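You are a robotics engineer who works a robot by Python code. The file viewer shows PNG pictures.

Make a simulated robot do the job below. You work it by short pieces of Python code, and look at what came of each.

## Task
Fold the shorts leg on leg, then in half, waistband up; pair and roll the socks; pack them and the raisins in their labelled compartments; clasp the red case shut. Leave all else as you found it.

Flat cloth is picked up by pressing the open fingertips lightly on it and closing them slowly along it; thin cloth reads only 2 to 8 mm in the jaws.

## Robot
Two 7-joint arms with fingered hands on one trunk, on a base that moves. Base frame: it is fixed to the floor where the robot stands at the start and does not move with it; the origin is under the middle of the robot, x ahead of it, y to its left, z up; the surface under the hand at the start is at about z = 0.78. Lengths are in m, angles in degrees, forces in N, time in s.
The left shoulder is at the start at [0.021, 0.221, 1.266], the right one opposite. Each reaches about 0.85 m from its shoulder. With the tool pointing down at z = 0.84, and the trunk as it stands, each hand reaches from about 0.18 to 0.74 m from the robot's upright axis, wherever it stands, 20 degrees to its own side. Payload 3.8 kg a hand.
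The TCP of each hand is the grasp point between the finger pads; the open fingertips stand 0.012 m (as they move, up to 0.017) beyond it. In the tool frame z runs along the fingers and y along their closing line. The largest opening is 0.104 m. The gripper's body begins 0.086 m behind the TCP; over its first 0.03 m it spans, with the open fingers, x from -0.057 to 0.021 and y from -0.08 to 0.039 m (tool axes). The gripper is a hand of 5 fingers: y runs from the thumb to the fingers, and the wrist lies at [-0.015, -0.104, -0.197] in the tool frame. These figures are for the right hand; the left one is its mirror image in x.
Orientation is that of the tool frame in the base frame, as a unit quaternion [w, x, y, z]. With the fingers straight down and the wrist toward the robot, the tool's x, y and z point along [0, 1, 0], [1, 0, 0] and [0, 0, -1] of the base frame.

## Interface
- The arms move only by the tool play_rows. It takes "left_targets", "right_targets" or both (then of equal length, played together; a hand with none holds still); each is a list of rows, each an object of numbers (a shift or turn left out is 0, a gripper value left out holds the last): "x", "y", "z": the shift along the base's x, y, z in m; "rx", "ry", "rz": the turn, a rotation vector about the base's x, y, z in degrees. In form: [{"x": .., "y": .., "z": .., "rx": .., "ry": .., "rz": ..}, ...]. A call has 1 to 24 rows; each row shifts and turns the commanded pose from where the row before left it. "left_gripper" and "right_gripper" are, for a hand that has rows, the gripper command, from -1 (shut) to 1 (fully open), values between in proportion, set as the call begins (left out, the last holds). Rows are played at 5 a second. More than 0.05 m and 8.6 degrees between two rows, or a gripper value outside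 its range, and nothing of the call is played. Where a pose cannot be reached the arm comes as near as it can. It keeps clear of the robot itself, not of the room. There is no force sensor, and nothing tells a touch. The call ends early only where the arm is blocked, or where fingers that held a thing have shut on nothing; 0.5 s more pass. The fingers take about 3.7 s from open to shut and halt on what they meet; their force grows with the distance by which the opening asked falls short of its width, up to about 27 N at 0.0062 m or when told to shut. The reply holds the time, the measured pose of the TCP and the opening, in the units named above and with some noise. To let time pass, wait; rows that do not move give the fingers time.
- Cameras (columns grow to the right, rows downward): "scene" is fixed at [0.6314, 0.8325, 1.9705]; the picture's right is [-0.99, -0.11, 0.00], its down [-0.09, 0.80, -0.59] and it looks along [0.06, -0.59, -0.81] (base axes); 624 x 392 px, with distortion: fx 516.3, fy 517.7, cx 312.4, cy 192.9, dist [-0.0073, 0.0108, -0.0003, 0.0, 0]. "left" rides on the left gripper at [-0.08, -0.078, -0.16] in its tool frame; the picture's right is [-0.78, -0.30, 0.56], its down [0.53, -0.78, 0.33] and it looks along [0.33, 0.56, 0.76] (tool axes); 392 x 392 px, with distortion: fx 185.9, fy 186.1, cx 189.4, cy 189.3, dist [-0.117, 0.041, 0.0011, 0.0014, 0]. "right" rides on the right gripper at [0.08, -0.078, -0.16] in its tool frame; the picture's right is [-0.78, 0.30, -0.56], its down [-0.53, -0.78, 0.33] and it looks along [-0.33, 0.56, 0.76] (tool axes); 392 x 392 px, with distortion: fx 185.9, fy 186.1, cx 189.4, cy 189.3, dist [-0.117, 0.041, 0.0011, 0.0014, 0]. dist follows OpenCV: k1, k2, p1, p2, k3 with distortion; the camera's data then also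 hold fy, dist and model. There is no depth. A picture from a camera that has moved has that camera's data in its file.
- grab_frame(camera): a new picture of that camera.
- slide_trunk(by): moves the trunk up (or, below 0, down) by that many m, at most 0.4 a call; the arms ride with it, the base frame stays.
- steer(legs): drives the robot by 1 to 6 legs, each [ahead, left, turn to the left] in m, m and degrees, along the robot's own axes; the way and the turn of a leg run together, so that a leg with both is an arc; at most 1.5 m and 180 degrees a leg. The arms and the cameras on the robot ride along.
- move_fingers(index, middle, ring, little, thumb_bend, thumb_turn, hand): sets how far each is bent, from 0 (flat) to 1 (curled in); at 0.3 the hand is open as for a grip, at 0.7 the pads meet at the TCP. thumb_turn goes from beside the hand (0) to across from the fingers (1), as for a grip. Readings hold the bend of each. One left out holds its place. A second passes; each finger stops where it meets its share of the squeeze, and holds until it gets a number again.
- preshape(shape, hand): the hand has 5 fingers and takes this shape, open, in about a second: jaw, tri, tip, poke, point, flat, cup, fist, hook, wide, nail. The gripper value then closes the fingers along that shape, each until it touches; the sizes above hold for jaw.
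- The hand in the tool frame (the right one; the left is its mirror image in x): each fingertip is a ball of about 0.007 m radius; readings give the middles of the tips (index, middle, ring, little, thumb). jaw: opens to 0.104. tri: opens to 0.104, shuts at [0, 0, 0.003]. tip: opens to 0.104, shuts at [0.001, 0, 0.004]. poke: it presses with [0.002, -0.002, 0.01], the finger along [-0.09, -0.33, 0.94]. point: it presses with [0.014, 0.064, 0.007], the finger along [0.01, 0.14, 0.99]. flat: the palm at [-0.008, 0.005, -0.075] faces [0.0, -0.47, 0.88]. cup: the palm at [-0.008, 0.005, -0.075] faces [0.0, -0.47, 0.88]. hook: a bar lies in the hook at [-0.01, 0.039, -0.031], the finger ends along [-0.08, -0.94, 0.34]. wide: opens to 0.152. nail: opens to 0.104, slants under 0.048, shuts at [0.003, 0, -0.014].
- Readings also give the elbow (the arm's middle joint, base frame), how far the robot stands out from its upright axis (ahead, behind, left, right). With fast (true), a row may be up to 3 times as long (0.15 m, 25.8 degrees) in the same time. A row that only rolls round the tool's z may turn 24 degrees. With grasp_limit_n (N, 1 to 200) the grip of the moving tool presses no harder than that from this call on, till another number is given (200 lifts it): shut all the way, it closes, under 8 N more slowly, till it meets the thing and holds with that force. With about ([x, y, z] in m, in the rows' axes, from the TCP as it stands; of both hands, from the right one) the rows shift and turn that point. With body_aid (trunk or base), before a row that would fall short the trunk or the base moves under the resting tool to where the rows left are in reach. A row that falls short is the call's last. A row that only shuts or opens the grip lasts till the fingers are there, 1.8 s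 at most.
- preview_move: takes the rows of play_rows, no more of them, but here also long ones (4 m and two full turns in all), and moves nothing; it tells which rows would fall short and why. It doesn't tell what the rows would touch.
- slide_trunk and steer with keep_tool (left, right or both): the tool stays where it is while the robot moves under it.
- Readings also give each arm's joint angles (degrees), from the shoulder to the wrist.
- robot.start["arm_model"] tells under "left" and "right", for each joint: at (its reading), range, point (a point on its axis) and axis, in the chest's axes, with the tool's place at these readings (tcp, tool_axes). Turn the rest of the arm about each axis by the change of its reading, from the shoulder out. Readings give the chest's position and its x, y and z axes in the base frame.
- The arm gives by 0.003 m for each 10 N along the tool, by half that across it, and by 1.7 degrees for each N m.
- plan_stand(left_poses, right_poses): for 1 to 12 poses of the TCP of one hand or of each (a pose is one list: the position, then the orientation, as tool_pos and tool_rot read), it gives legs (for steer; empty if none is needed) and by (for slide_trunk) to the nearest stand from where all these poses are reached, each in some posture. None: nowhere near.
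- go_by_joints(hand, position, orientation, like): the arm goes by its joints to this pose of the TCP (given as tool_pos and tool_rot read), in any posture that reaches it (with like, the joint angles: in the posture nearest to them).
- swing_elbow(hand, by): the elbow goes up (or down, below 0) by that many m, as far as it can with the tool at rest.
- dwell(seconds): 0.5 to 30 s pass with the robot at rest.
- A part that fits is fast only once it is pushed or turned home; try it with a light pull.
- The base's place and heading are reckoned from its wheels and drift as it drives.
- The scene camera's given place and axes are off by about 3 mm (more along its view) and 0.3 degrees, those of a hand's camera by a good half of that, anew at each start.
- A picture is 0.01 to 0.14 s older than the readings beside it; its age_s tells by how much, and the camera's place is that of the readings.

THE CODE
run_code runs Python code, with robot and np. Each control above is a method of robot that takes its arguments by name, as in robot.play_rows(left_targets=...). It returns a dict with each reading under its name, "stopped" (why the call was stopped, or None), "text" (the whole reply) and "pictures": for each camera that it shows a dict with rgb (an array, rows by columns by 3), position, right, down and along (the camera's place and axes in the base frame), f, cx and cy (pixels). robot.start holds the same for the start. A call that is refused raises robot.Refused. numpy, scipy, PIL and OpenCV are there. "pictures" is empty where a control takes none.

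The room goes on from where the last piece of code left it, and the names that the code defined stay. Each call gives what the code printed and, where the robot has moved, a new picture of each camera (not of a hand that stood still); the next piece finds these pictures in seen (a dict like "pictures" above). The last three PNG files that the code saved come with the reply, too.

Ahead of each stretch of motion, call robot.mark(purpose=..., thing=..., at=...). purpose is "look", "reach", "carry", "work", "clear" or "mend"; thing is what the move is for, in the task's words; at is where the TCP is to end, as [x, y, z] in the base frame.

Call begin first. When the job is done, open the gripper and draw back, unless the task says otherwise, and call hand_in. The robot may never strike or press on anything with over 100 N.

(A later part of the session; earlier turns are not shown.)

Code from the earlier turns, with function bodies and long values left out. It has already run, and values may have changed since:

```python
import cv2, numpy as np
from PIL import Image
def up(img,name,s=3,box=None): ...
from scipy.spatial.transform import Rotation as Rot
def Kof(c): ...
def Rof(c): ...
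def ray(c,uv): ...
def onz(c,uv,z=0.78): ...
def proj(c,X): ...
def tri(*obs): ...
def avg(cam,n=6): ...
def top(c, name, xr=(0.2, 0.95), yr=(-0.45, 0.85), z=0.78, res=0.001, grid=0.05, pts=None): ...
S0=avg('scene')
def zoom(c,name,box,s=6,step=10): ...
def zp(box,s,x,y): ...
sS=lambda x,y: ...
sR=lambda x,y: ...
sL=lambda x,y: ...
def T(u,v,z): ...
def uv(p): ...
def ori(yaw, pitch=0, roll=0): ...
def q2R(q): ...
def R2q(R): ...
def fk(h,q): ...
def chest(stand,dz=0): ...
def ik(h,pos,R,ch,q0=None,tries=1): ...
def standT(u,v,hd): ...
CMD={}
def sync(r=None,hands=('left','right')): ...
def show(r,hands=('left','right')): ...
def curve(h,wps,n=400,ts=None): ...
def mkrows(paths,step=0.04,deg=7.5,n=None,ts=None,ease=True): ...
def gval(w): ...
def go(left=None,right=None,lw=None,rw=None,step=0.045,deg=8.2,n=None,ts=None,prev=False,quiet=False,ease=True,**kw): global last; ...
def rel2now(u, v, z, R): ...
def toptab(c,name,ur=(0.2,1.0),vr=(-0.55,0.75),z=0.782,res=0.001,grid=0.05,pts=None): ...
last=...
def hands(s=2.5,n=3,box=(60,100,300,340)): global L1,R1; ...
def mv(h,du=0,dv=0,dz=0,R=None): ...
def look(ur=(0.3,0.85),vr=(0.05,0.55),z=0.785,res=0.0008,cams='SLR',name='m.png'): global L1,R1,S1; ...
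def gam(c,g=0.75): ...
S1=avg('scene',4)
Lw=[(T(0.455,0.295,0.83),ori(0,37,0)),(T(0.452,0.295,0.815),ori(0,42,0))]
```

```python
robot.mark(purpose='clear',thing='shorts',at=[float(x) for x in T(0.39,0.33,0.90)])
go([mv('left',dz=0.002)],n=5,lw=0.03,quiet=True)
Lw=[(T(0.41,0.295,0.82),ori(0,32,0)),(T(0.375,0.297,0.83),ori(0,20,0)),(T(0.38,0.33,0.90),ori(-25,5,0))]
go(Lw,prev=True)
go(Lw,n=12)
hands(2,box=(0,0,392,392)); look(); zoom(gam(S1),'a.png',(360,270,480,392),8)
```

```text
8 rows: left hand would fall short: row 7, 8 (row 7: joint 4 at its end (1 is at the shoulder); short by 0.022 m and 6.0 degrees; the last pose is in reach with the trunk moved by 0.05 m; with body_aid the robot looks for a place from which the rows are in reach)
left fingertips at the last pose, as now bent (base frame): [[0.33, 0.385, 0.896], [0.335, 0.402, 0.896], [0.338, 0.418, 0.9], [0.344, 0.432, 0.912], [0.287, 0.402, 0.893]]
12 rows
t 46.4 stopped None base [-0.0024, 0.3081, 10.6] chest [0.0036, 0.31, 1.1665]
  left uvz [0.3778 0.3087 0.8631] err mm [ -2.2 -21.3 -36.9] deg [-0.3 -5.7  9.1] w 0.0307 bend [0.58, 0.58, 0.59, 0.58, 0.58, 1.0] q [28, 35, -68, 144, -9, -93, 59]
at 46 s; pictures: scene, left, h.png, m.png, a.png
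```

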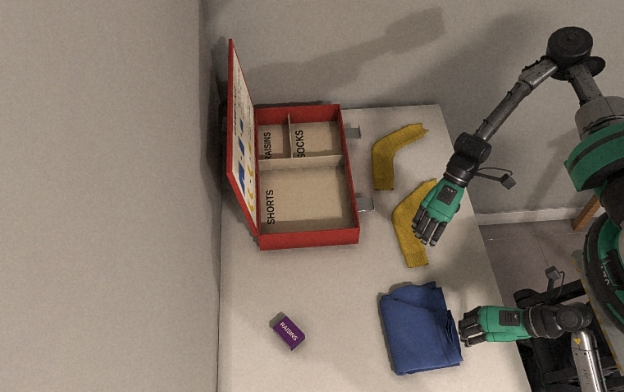

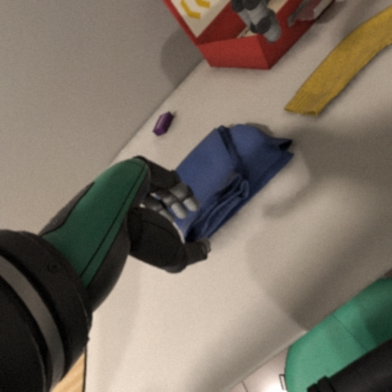

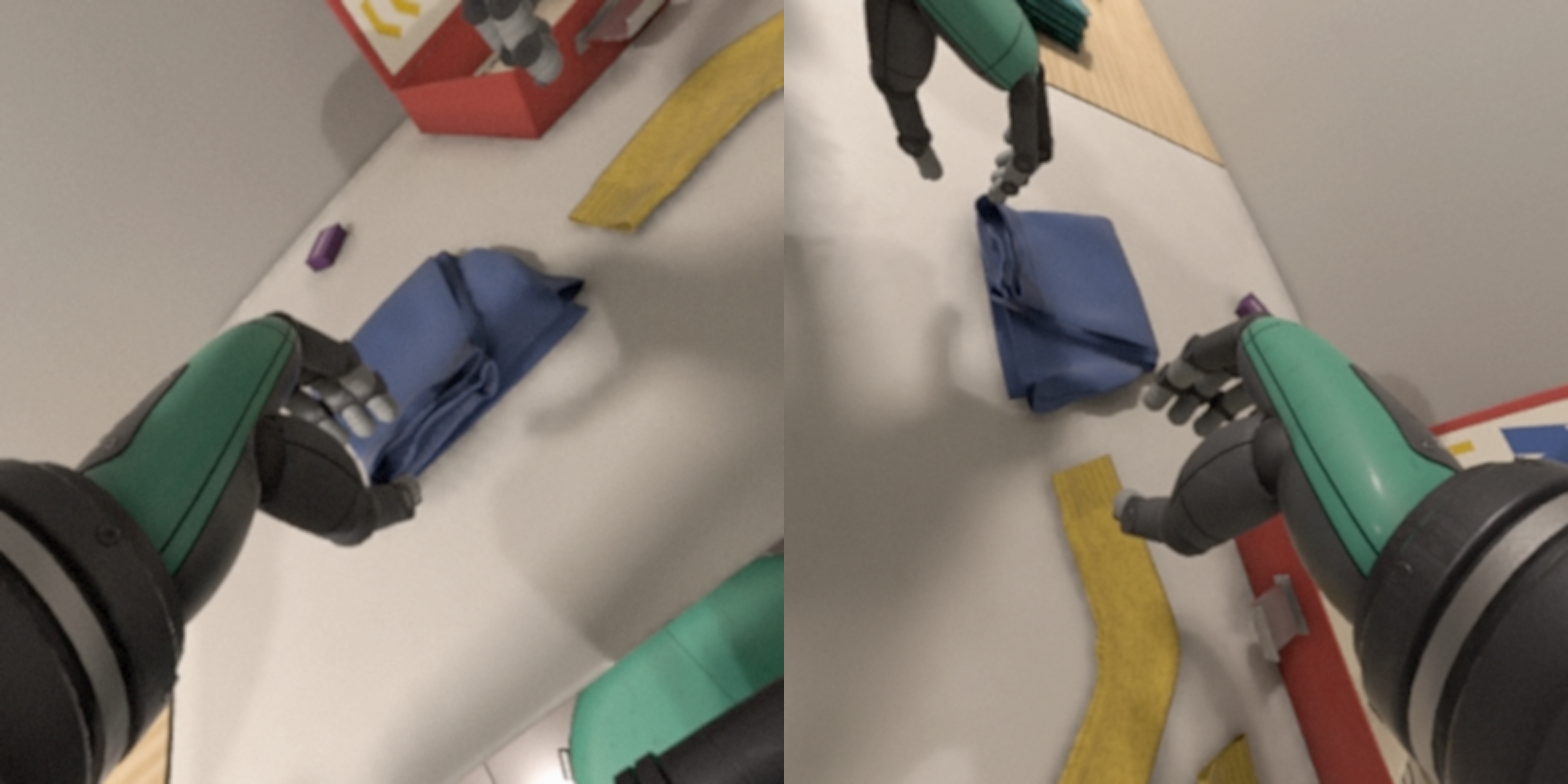

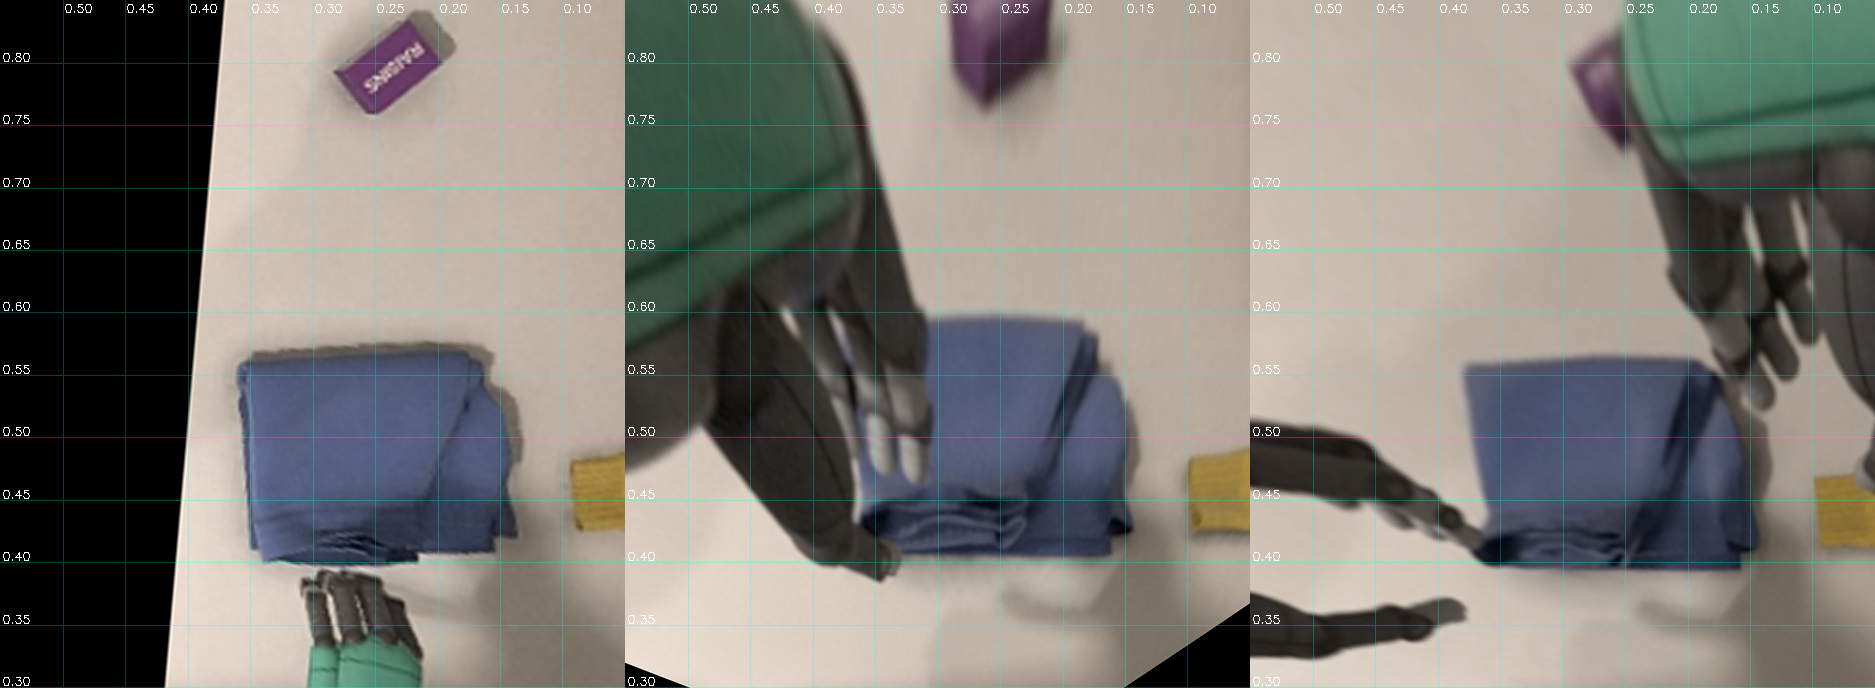

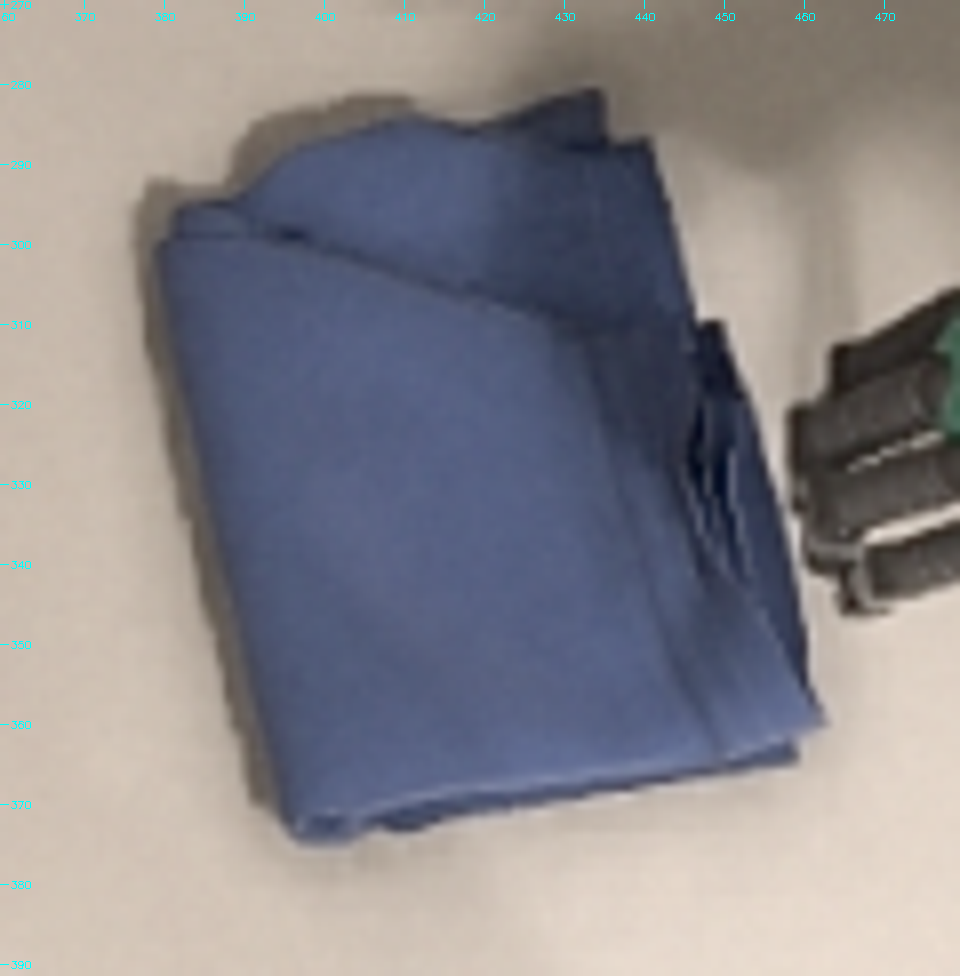

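```python
sync(hands=['left'])
print('wall floor line',uv(onz(S0,[(482,225),(500,223.5),(526,222)],0.0)))
print('elbow',uv(last['right_elbow']),uv(last['left_elbow']))
Sx=robot.grab_frame(camera='scene')['pictures']['scene']
def ymask(c,ur,vr,z=0.783,res=0.001):
    im=toptab(c,None,ur,vr,z,res,grid=0); h=cv2.cvtColor(im,cv2.COLOR_RGB2HSV)
    return im,((h[...,0]>15)&(h[...,0]<35)&(h[...,1]>130)).astype(np.uint8)
S1=avg('scene',6)
toptab(gam(S1),'a.png',(0.25,0.62),(-0.52,0.16),0.783,0.0005,grid=0.02)
toptab(gam(S0),'b.png',(0.25,0.62),(-0.52,0.16),0.783,0.0005,grid=0.02)
```

```text
wall floor line [[-0.0934 -0.4876 -0.    ]
 [-0.1769 -0.4884  0.    ]
 [-0.297  -0.486   0.    ]]
elbow [ 0.0988 -0.2096  1.1889] [0.208  0.6667 0.9272]
at 46 s; pictures: a.png, b.png
```

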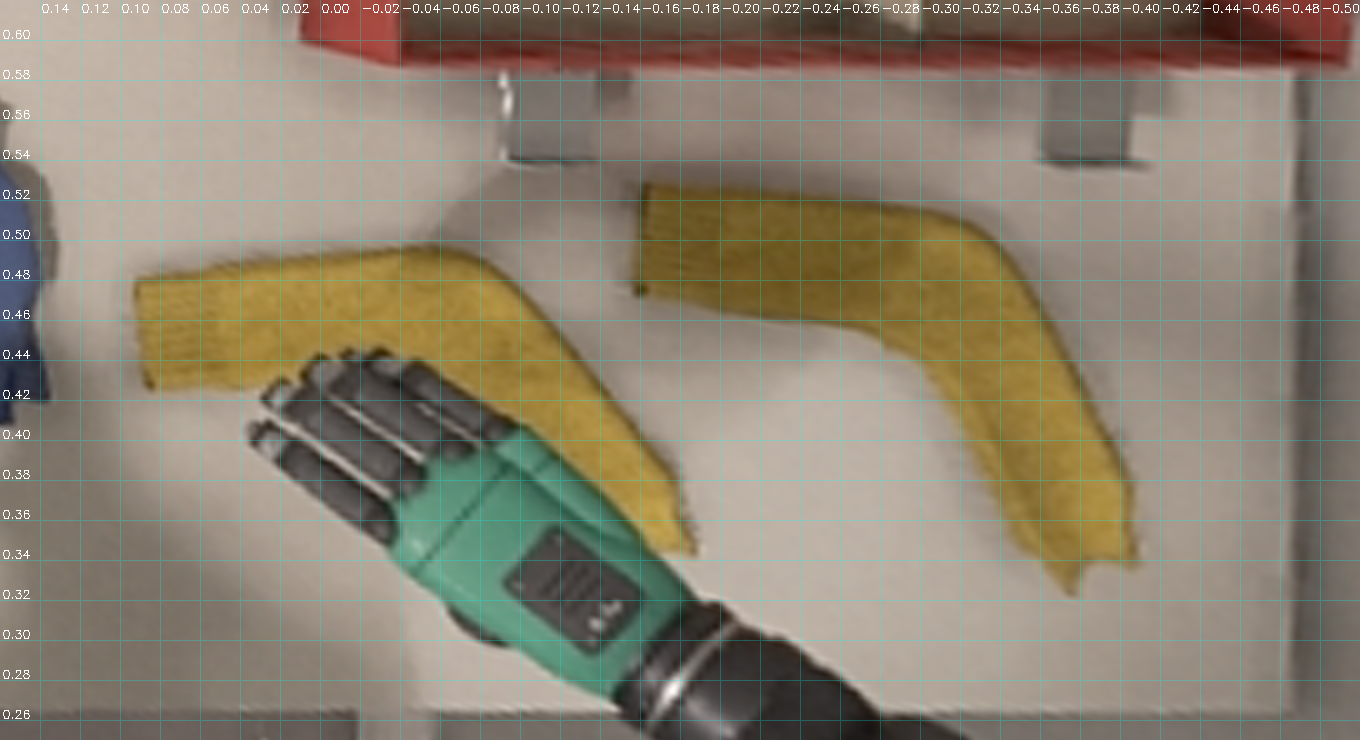

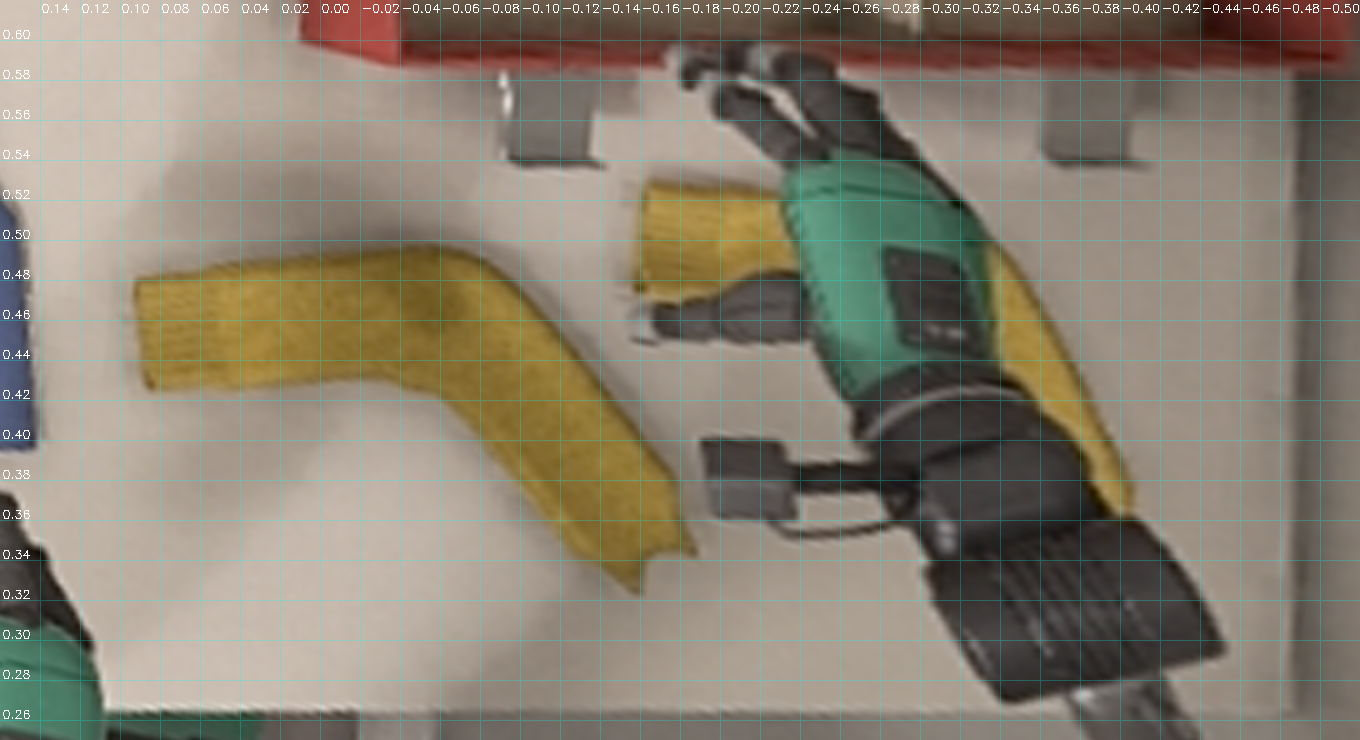

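```python
def chest2(u,v,hd=0,low=True):
    Rz=Rot.from_euler('z',11+hd,degrees=True)
    return (T(u,v,0)+Rz.apply([0.006,0,1.166]),(Rz*Rot.from_euler('y',7.2,degrees=True)).as_matrix()) if low else (T(u,v,0)+Rz.apply([-0.018,0,1.2675]),(Rz*Rot.from_euler('y',2.2,degrees=True)).as_matrix())
def trypath(h,ch,pl,q=None):
    for u,v,z,yw,pi,ro in pl:
        e,q,pts=ik(h,T(u,v,z),ori(yw,pi,ro),ch,q,3); print('  ',h,(u,v,yw,pi),e,q,uv(pts[3]).round(2),uv(pts[5]).round(2))
for st in [(0.02,0.04,0,True),(0.02,0.03,0,False)]:
    ch=chest2(*st); print(st)
    trypath('left',ch,[(0.498,-0.175,0.795,-90,0,0),(0.453,0.075,0.8,-78,0,0)],[60,10,-40,50,50,-70,-60])
    trypath('right',ch,[(0.35,-0.383,0.795,18,0,-6),(0.35,-0.16,0.8,30,0,0),(0.35,-0.16,0.8,40,35,0),(0.38,-0.14,0.8,40,-25,0),(0.38,-0.14,0.8,40,-50,0),(0.46,-0.03,0.8,90,30,0),(0.46,0.0,0.8,90,-25,0),(0.46,0.0,0.8,90,-50,0)],[20,30,-30,110,40,-80,0])
    trypath('left',ch,[(0.46,-0.03,0.8,-85,-50,0),(0.46,-0.03,0.8,-85,-30,0),(0.46,0.05,0.8,-85,40,0)],[60,10,-40,50,50,-70,-60])
```

```text
(0.02, 0.04, 0, True)
   left (0.498, -0.175, -90, 0) 0.0 [ 58. -12. -57.  53.  60. -65. -44.] [0.29 0.18 1.  ] [ 0.51 -0.07  0.99]
   left (0.453, 0.075, -78, 0) 0.0 [ 35.  32. -42. 106.  62. -72. -33.] [0.2  0.4  0.94] [0.45 0.18 1.  ]
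   right (0.35, -0.383, 18, 0) 0.0 [-28.  25.  38. 125.  55. -69. -34.] [-0.06 -0.32  0.94] [ 0.25 -0.41  0.99]
   right (0.35, -0.16, 30, 0) 0.0 [-22.  18.   6. 141.  32. -76. -19.] [-0.05 -0.27  0.91] [ 0.27 -0.23  1.  ]
   right (0.35, -0.16, 40, 35) 0.0 [-33.  -1.  23. 130.  82. -61. -77.] [-0.1  -0.19  0.92] [ 0.21 -0.3   0.9 ]
   right (0.38, -0.14, 40, -25) 0.0 [ 18.  40. -26. 124.  43. -97.   3.] [ 0.13 -0.36  0.94] [ 0.38 -0.16  1.02]
   right (0.38, -0.14, 40, -50) 0.0 [  41.   35.  -48.  105.   50. -114.   10.] [ 0.22 -0.33  0.96] [ 0.45 -0.1   1.01]
   right (0.46, -0.03, 90, 30) 0.0 [ 21.  27. -19.  91.  94. -76. -78.] [ 0.16 -0.3   0.91] [ 0.48 -0.22  0.92]
   right (0.46, 0.0, 90, -25) 0.0 [ 50.  21. -55.  95.  54. -94. -34.] [ 0.27 -0.26  0.97] [ 0.48 -0.01  1.02]
   right (0.46, 0.0, 90, -50) 0.0 [  62.    9.  -72.   81.   48. -106.  -27.] [ 0.31 -0.2   1.  ] [0.48 0.08 1.01]
   left (0.46, -0.03, -85, -50) 0.0 [  69.  -13.  -77.   54.   51. -100.  -22.] [0.31 0.17 1.03] [ 0.48 -0.11  1.01]
   left (0.46, -0.03, -85, -30) 0.0 [ 62.   3. -69.  76.  54. -90. -21.] [0.31 0.25 1.  ] [ 0.48 -0.04  1.02]
   left (0.46, 0.05, -85, 40) 0.0 [ 26.  34. -38.  90. 115. -54. -85.] [0.17 0.41 0.93] [0.46 0.26 0.88]
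(0.02, 0.03, 0, False)
   left (0.498, -0.175, -90, 0) 7.9 [ 62. -22. -90.  16. 108. -45. -70.] [0.27 0.11 1.13] [ 0.5  -0.07  0.99]
   left (0.453, 0.075, -78, 0) 0.0 [ 64.  38. -98.  87.  92. -33. -39.] [0.26 0.41 1.15] [0.45 0.18 1.  ]
   right (0.35, -0.383, 18, 0) 0.0 [-33.  34.  21. 110.  52. -47. -31.] [-0.07 -0.36  1.06] [ 0.25 -0.41  0.99]
   right (0.35, -0.16, 30, 0) 0.0 [-25.  20.  -3. 122.  29. -58. -20.] [-0.06 -0.29  1.01] [ 0.27 -0.23  1.  ]
   right (0.35, -0.16, 40, 35) 0.0 [-33.  12.  11. 108.  96. -45. -94.] [-0.1  -0.26  1.02] [ 0.21 -0.3   0.9 ]
   right (0.38, -0.14, 40, -25) 0.0 [  6.  26. -25. 107.  28. -87. -11.] [ 0.09 -0.31  1.  ] [ 0.38 -0.16  1.02]
   right (0.38, -0.14, 40, -50) 0.0 [  26.   20.  -40.   86.   29. -105.   -5.] [ 0.18 -0.27  1.02] [ 0.45 -0.1   1.01]
   right (0.46, -0.03, 90, 30) 0.0 [ 20.  12. -13.  65.  83. -81. -97.] [ 0.16 -0.25  1.  ] [ 0.48 -0.22  0.92]
   right (0.46, 0.0, 90, -25) 0.0 [ 36.  10. -48.  75.  39. -85. -49.] [ 0.22 -0.22  1.03] [ 0.48 -0.01  1.02]
   right (0.46, 0.0, 90, -50) 0.0 [ 46.  -2. -63.  56.  29. -94. -40.] [ 0.25 -0.15  1.07] [0.48 0.08 1.01]
   left (0.46, -0.03, -85, -50) 6.1 [ 62. -22. -90.  25.  59. -79. -32.] [0.27 0.11 1.13] [ 0.48 -0.11  1.01]
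   left (0.46, -0.03, -85, -30) 0.0 [ 59.  -0. -83.  56.  62. -71. -28.] [0.29 0.22 1.11] [ 0.48 -0.04  1.02]
   left (0.46, 0.05, -85, 40) 0.0 [  26.   23.  -41.   61.  121.  -61. -107.] [0.17 0.35 1.02] [0.46 0.26 0.88]
at 46 s; pictures: none, as the robot has not moved
```

```python
_go=go
def go(left=None,right=None,check=True,**kw):
    import io,contextlib
    if check and not kw.get('prev'):
        b=io.StringIO()
        with contextlib.redirect_stdout(b): _go(left,right,**{k:v for k,v in kw.items() if k in('ts','step','deg','ease')},prev=True)
        if 'every row is in reach' not in b.getvalue(): print('NOT PLAYED',b.getvalue()); raise RuntimeError('reach')
    ok=_go(left,right,**kw)
    if not kw.get('prev'):
        for h,w in (('left',left),('right',right)):
            if w is not None and np.linalg.norm(np.array(last[h+'_tool_pos'])-CMD[h][0])>0.012: print('FELL SHORT',h,last['text'][:300]); sync(hands=[h]); ok=False
    return ok
robot.mark(purpose='reach',thing='sock',at=[float(x) for x in T(0.35,-0.383,0.795)])
Lw=[(T(0.44,0.27,0.895),ori(-45,5,0)),(T(0.521,0.113,0.90),ori(-88,0,0))]
Rw=[(T(0.40,-0.02,0.90),ori(32,2,-3)),(T(0.386,-0.097,0.89),ori(18,0,-6))]
go(Lw,Rw,ts=[0.45,1],lw=0.04,rw=0.045)
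print(uv(last['right_elbow']),uv(last['left_elbow']),last['stands out'])
look(ur=(0.25,0.65),vr=(-0.5,0.2),cams='LR')
```

```text
12 rows
t 49.4 stopped None base [-0.0024, 0.3081, 10.6] chest [0.0036, 0.3104, 1.1665]
  left uvz [0.5206 0.1134 0.8998] err mm [-0.4  0.4 -0.2] deg [-0.   0.1 -0. ] w 0.0398 bend [0.54, 0.55, 0.55, 0.55, 0.55, 1.0] q [66, -1, -61, 74, 67, -73, -26]
  right uvz [ 0.3866 -0.0976  0.8896] err mm [ 0.6 -0.6 -0.4] deg [-0.   0.3  0. ] w 0.0437 bend [0.53, 0.53, 0.53, 0.53, 0.55, 1.0] q [43, 124, -67, 136, 78, -17, 10]
[ 0.0251 -0.1751  1.2829] [0.3612 0.49   1.025 ] [0.53, 0.34, 0.32, 0.54]
at 49 s; pictures: scene, right, left, m.png
```

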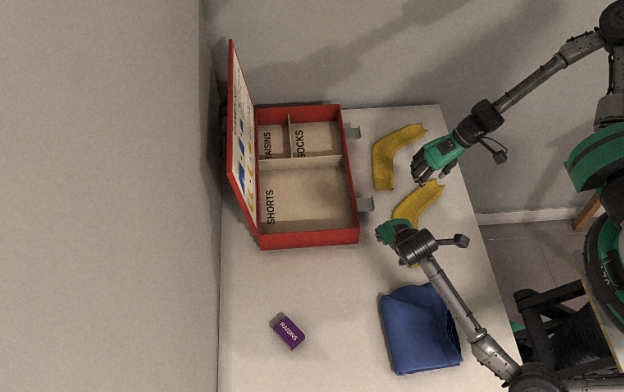

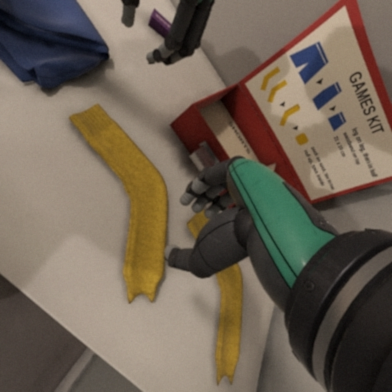

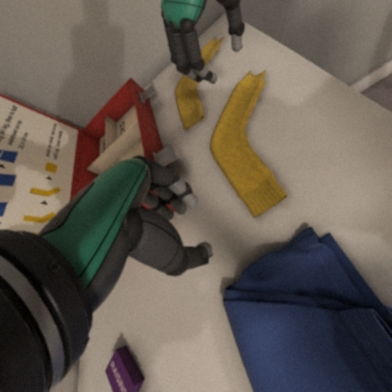

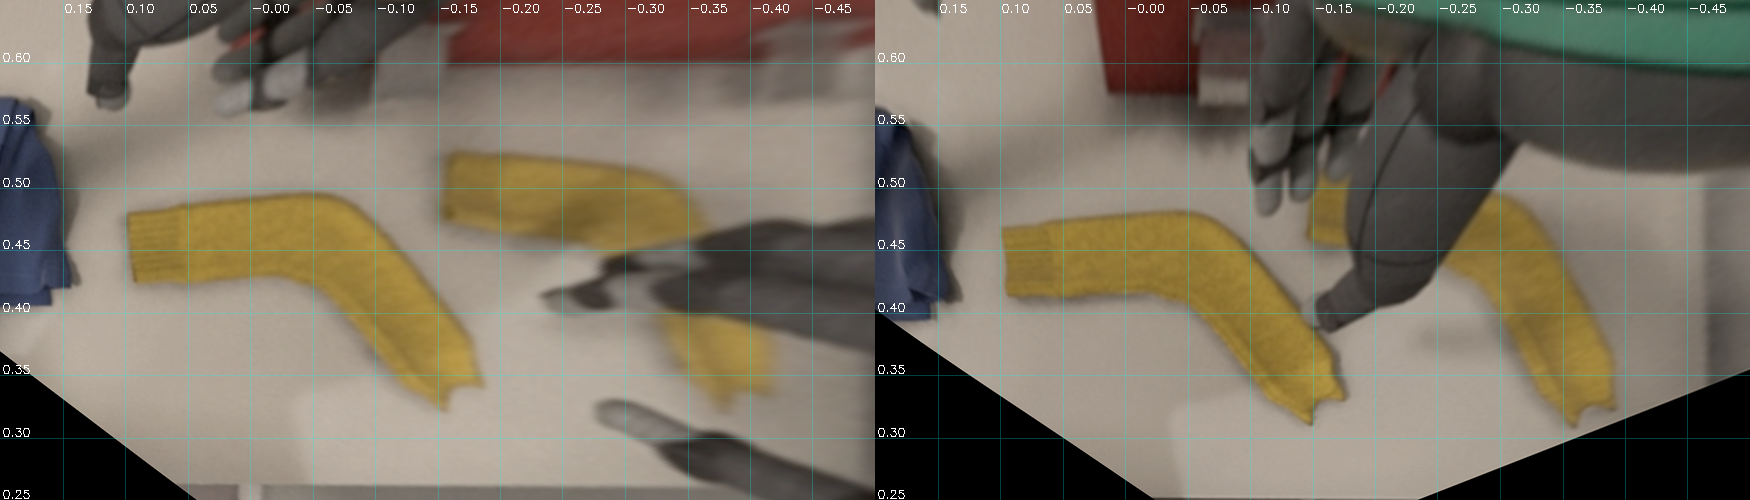

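```python
last=robot.swing_elbow(hand='right',by=-0.34); show(last,['right']); print(uv(last['right_elbow']),last['stands out'])
if last['stands out'][3]<0.49:
    last=robot.steer(legs=[[-0.035,-0.263,0]]); sync(); show(last); print(uv(last['right_elbow']),uv(np.r_[last['robot x, y, heading'][:2],0]))
    look(ur=(0.25,0.65),vr=(-0.5,0.2),cams='LR')
```

```text
t 52.3 stopped None base [-0.0024, 0.3081, 10.6] chest [0.0042, 0.3099, 1.1661]
  right uvz [ 0.3864 -0.0975  0.8893] err mm [ 0.4 -0.5 -0.7] deg [0.2 0.2 0.3] w 0.0437 bend [0.53, 0.53, 0.53, 0.53, 0.55, 1.0] q [153, 147, -135, 136, 61, -80, -20]
[-0.0154 -0.0949  0.9581] [0.53, 0.34, 0.32, 0.47]
t 55.1 stopped None base [0.0136, 0.0304, 10.7] chest [0.0224, 0.0298, 1.1658]
  left uvz [ 0.4865 -0.1614  0.8999] err mm [0. 0. 0.] deg [0. 0. 0.] w 0.0398 bend [0.54, 0.55, 0.55, 0.55, 0.55, 1.0] q [66, -1, -61, 75, 66, -73, -26]
  right uvz [ 0.354  -0.3736  0.889 ] err mm [0. 0. 0.] deg [0. 0. 0.] w 0.0437 bend [0.53, 0.53, 0.53, 0.53, 0.55, 1.0] q [153, 146, -135, 136, 61, -80, -20]
[-0.0472 -0.3739  0.959 ] [0.0192 0.0272 0.    ]
at 55 s; pictures: scene, right, left, m.png
```

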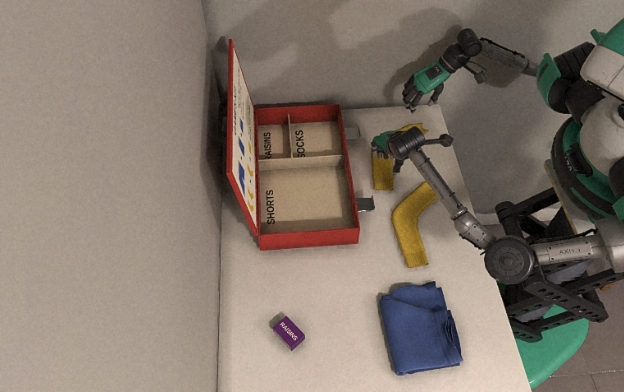

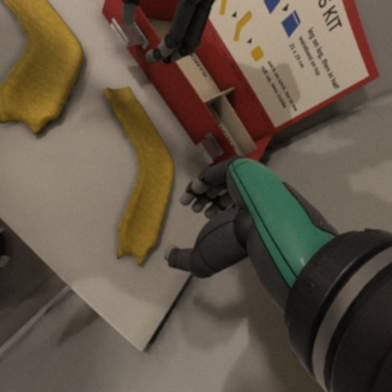

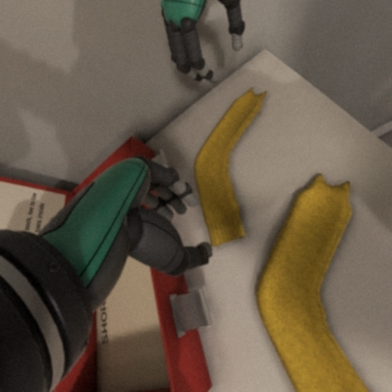

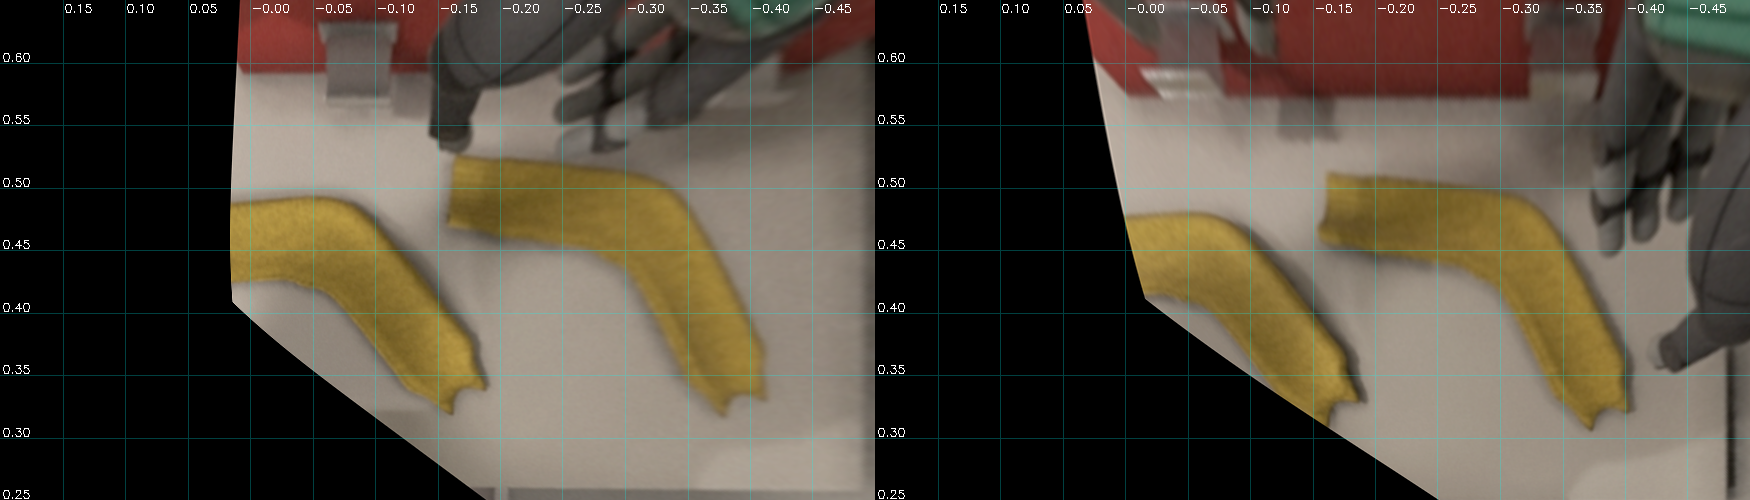

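```python
for st in [(0.05,0.10,-10,True)]:
    ch=chest2(*st); print(st)
    trypath('left',ch,[(0.498,-0.175,0.795,-90,0,0),(0.453,0.075,0.8,-78,0,0)],[60,10,-40,50,50,-70,-60])
    trypath('right',ch,[(0.34,-0.375,0.88,18,0,-6),(0.34,-0.383,0.795,18,0,-6),(0.34,-0.16,0.8,30,0,0),(0.35,-0.16,0.8,40,35,0),(0.38,-0.14,0.8,40,-25,0),(0.38,-0.14,0.8,40,-50,0),(0.46,-0.03,0.8,90,30,0),(0.46,0.0,0.8,90,-25,0),(0.46,0.0,0.8,90,-50,0)],[-20,25,20,120,40,-80,0])
    trypath('left',ch,[(0.46,-0.03,0.8,-85,-50,0),(0.46,-0.03,0.8,-85,-30,0),(0.46,0.05,0.8,-85,40,0)],[60,10,-40,50,50,-70,-60])
ch=chest2(*st)
q0=np.array(last['right_joint angles']); e,q1,_=ik('right',T(0.34,-0.375,0.88),ori(18,0,-6),ch,[-20,25,20,120,40,-80,0])
for s in np.linspace(0,1,9):
    p,Rm,pts=fk('right',q0+(q1-q0)*s); print(round(s,2),uv(ch[1]@p+ch[0]),uv(pts[3]@ch[1].T+ch[0]),uv(pts[5]@ch[1].T+ch[0]))
```

```text
(0.05, 0.1, -10, True)
   left (0.498, -0.175, -90, 0) 0.0 [ 53.  -9. -52.  62.  50. -66. -33.] [0.34 0.21 0.98] [ 0.51 -0.07  0.99]
   left (0.453, 0.075, -78, 0) 0.0 [ 23.  32. -35. 117.  51. -73. -23.] [0.25 0.43 0.92] [0.45 0.18 1.  ]
   right (0.34, -0.375, 18, 0) 0.0 [-15.  35.  40. 125.  63. -84. -34.] [-0.04 -0.29  0.94] [ 0.24 -0.4   1.08]
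   right (0.34, -0.383, 18, 0) 0.0 [-18.  30.  34. 117.  59. -74. -43.] [-0.05 -0.27  0.93] [ 0.24 -0.41  0.99]
   right (0.34, -0.16, 30, 0) 0.0 [-20.  22.   9. 138.  42. -77. -28.] [-0.06 -0.22  0.91] [ 0.26 -0.23  1.  ]
   right (0.35, -0.16, 40, 35) 0.0 [-26.   7.  24. 124.  87. -68. -78.] [-0.09 -0.15  0.91] [ 0.21 -0.3   0.9 ]
   right (0.38, -0.14, 40, -25) 0.0 [ 28.  48. -37. 122.  52. -90.  -1.] [ 0.11 -0.34  0.97] [ 0.38 -0.16  1.02]
   right (0.38, -0.14, 40, -50) 0.0 [  48.   37.  -58.  104.   54. -110.    4.] [ 0.2  -0.31  0.98] [ 0.45 -0.1   1.01]
   right (0.46, -0.03, 90, 30) 0.0 [ 28.  28. -27.  86. 100. -80. -82.] [ 0.15 -0.27  0.92] [ 0.48 -0.22  0.92]
   right (0.46, 0.0, 90, -25) 0.0 [ 51.  21. -58.  97.  56. -94. -40.] [ 0.25 -0.24  0.97] [ 0.48 -0.01  1.02]
   right (0.46, 0.0, 90, -50) 0.0 [  61.   10.  -74.   86.   47. -107.  -31.] [ 0.29 -0.19  0.99] [0.48 0.08 1.01]
   left (0.46, -0.03, -85, -50) 0.0 [  67.   -9.  -75.   59.   52. -103.  -12.] [0.37 0.2  1.02] [ 0.48 -0.11  1.01]
   left (0.46, -0.03, -85, -30) 0.0 [ 60.   7. -68.  82.  52. -92. -10.] [0.37 0.27 0.99] [ 0.48 -0.04  1.02]
   left (0.46, 0.05, -85, 40) 0.0 [ 18.  45. -41. 104. 119. -36. -85.] [0.23 0.49 0.95] [0.46 0.26 0.88]
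0.0 [ 0.3085 -0.3501  0.8901] [-0.0873 -0.2822  0.9587] [ 0.2051 -0.3608  1.0882]
0.12 [ 0.2503 -0.4518  0.9423] [-0.1215 -0.3317  1.0515] [ 0.1881 -0.3886  1.1478]
0.25 [ 0.271  -0.4858  1.018 ] [-0.0992 -0.3731  1.1341] [ 0.2223 -0.3731  1.2051]
0.38 [ 0.3431 -0.4548  1.061 ] [-0.0384 -0.403   1.1777] [ 0.2773 -0.3276  1.2328]
0.5 [ 0.4148 -0.3835  1.0613] [ 0.0308 -0.418   1.1702] [ 0.3215 -0.2776  1.2349]
0.62 [ 0.4558 -0.3127  1.0395] [ 0.0784 -0.4153  1.1185] [ 0.3444 -0.2525  1.224 ]
0.75 [ 0.4634 -0.282   1.0078] [ 0.0837 -0.3935  1.0441] [ 0.3473 -0.2711  1.1988]
0.88 [ 0.4338 -0.3089  0.9565] [ 0.0409 -0.3527  0.9757] [ 0.3204 -0.3297  1.1482]
1.0 [ 0.3414 -0.3775  0.8828] [-0.0396 -0.2947  0.9413] [ 0.2392 -0.4011  1.0804]
at 55 s; pictures: none, as the robot has not moved
```

```python
robot.mark(purpose='mend',thing='sock',at=[float(x) for x in T(0.31,-0.35,0.89)])
last=robot.steer(legs=[[0.021,0.074,-9.7]]); sync(); show(last); print(uv(last['right_elbow']),uv(np.r_[last['robot x, y, heading'][:2],0]),uv(last['chest position']))
L1=avg('left',3);R1=avg('right',3)
Image.fromarray(np.hstack([toptab(gam(L1),None,(0.27,0.58),(-0.45,-0.05),0.785,0.0005,0.02),toptab(gam(R1),None,(0.27,0.58),(-0.45,-0.05),0.779,0.0005,0.02)])).save('m.png')
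```

```text
t 56.8 stopped None base [0.0303, 0.1054, 1.5] chest [0.0365, 0.1035, 1.1659]
  left uvz [ 0.477  -0.1657  0.8999] err mm [0. 0. 0.] deg [0. 0. 0.] w 0.0398 bend [0.54, 0.55, 0.55, 0.55, 0.55, 1.0] q [66, -1, -61, 75, 66, -73, -26]
  right uvz [ 0.3109 -0.3523  0.8892] err mm [0. 0. 0.] deg [0. 0. 0.] w 0.0437 bend [0.53, 0.53, 0.53, 0.53, 0.55, 1.0] q [153, 146, -135, 136, 61, -80, -20]
[-0.0851 -0.2859  0.9589] [0.0499 0.0977 0.    ] [0.0556 0.0946 1.1659]
at 57 s; pictures: scene, right, left, m.png
```

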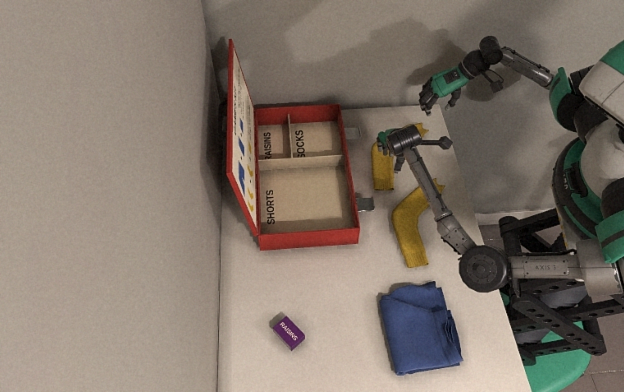

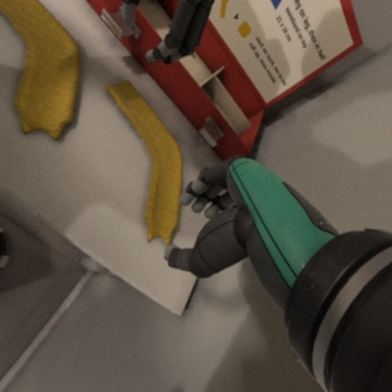

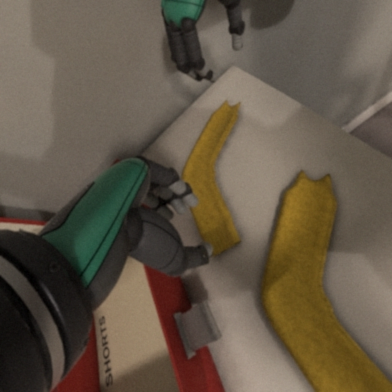

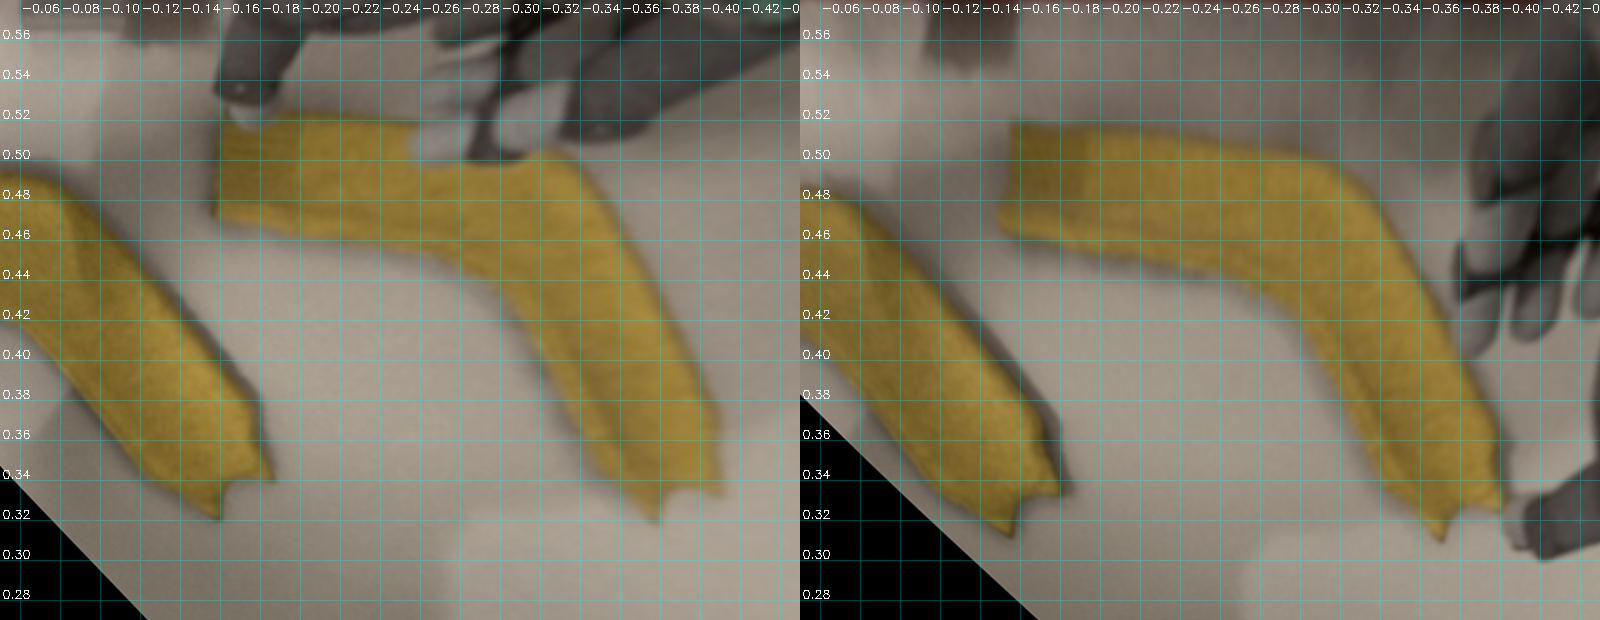

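```python
robot.mark(purpose='reach',thing='sock',at=[float(x) for x in T(0.341,-0.375,0.793)])
OL=ori(-95,0,0); OR=ori(22,0,-3)
Lw=[(T(0.494,-0.171,0.83),OL),(T(0.495,-0.171,0.7975),OL)]; Rw=[(T(0.340,-0.375,0.83),OR),(T(0.341,-0.375,0.7935),OR)]
go(Lw,Rw,ts=[0.55,1],n=8)
print(last['left_fingertips'],last['right_fingertips'],uv(last['right_elbow']))
hands(3)
```

```text
8 rows
t 58.9 stopped None base [0.0302, 0.1054, 1.5] chest [0.0363, 0.1041, 1.1666]
  left uvz [ 0.4954 -0.1702  0.7983] err mm [0.4 0.8 0.8] deg [-0.1 -0.  -0.3] w 0.0398 bend [0.54, 0.55, 0.55, 0.55, 0.55, 1.0] q [68, -1, -75, 61, 76, -55, -33]
  right uvz [ 0.3409 -0.3754  0.7941] err mm [-0.1 -0.4  0.6] deg [-0.4 -0.2 -0.1] w 0.0437 bend [0.53, 0.53, 0.53, 0.53, 0.55, 1.0] q [138, 122, -146, 115, 81, -48, -35]
[[-0.0061, 0.0273, 0.004], [0.0119, 0.0269, 0.0042], [0.0289, 0.0269, 0.0001], [0.043, 0.0292, -0.0123], [-0.0003, -0.028, 0.0029]] [[0.0062, 0.0294, 0.0041], [-0.0106, 0.0287, 0.0037], [-0.0271, 0.0304, 0.0009], [-0.0423, 0.0322, -0.0122], [0.0008, -0.0293, 0.0029]] [-0.0745 -0.3674  1.052 ]
at 59 s; pictures: scene, right, left, h.png
```

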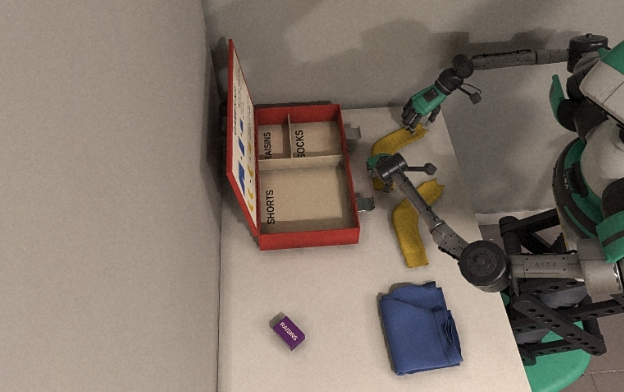

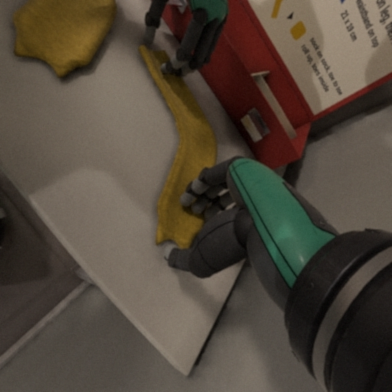

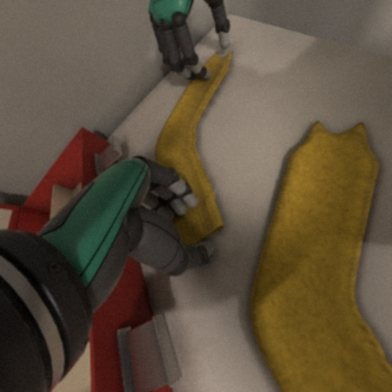

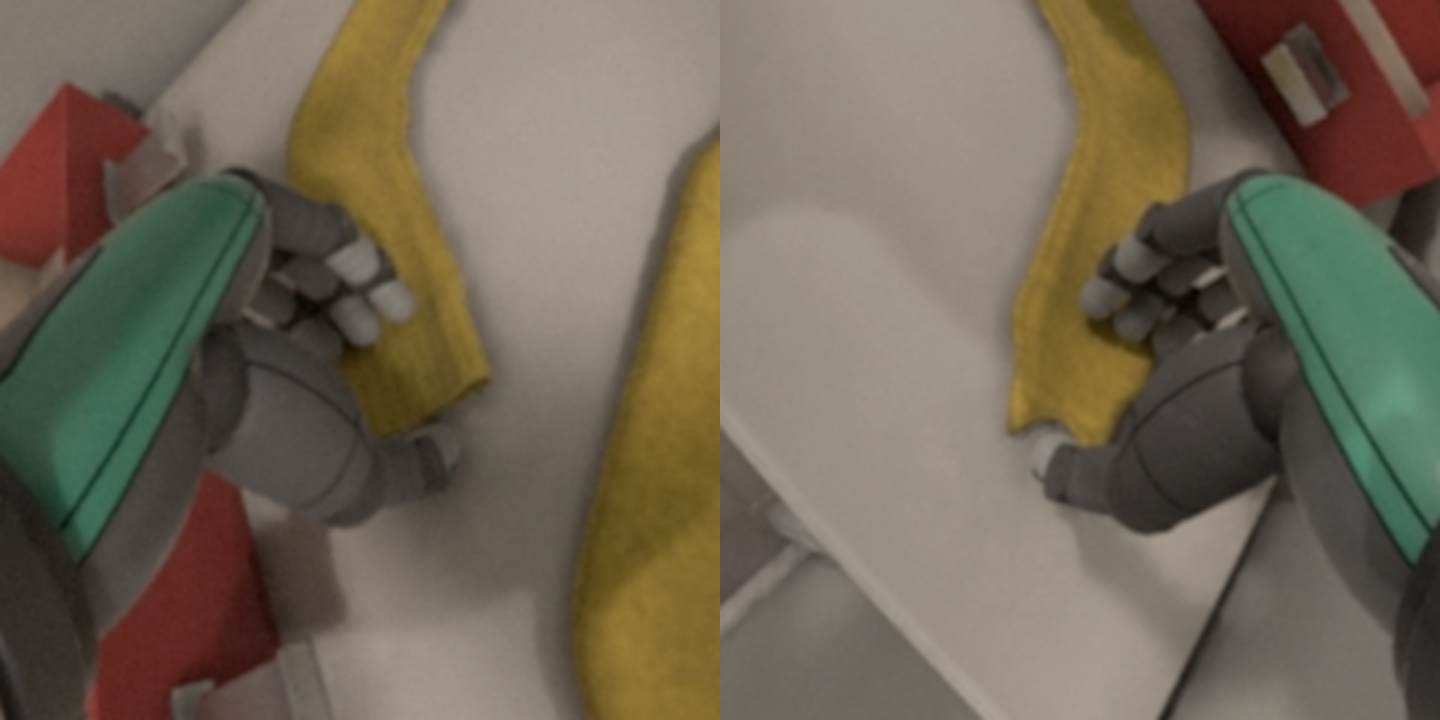

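```python
pl=mv('left',dz=-0.002); pr=mv('right',dz=-0.002)
go([pl,pl],[pr,pr],ts=[0.1,1],n=9,lw=0,rw=0,ease=False)
print(last['left_fingertips'],last['right_fingertips'])
hands(3)
```

```text
9 rows
t 61.1 stopped None base [0.0302, 0.1054, 1.6] chest [0.0363, 0.1045, 1.1657]
  left uvz [ 0.4954 -0.1704  0.796 ] err mm [0.4 0.6 0.5] deg [-0.1  0.1 -0.3] w 0.0 bend [0.7, 0.71, 0.72, 0.72, 0.7, 1.0] q [67, -2, -75, 61, 76, -55, -33]
  right uvz [ 0.3412 -0.3744  0.792 ] err mm [0.2 0.6 0.5] deg [-0.4 -0.2 -0.1] w 0.0 bend [0.7, 0.71, 0.72, 0.72, 0.7, 1.0] q [136, 121, -146, 115, 81, -47, -35]
[[-0.0079, 0.0008, 0.0038], [0.0105, 0.0011, 0.0043], [0.028, 0.0003, 0.0006], [0.043, 0.0019, -0.0122], [0.0, -0.0082, 0.0038]] [[0.0058, 0.0025, 0.0049], [-0.0111, 0.0028, 0.0041], [-0.028, -0.0005, 0.0003], [-0.0435, 0.002, -0.0117], [-0.001, -0.0066, 0.0055]]
at 65 s; pictures: scene, right, left, h.png
```

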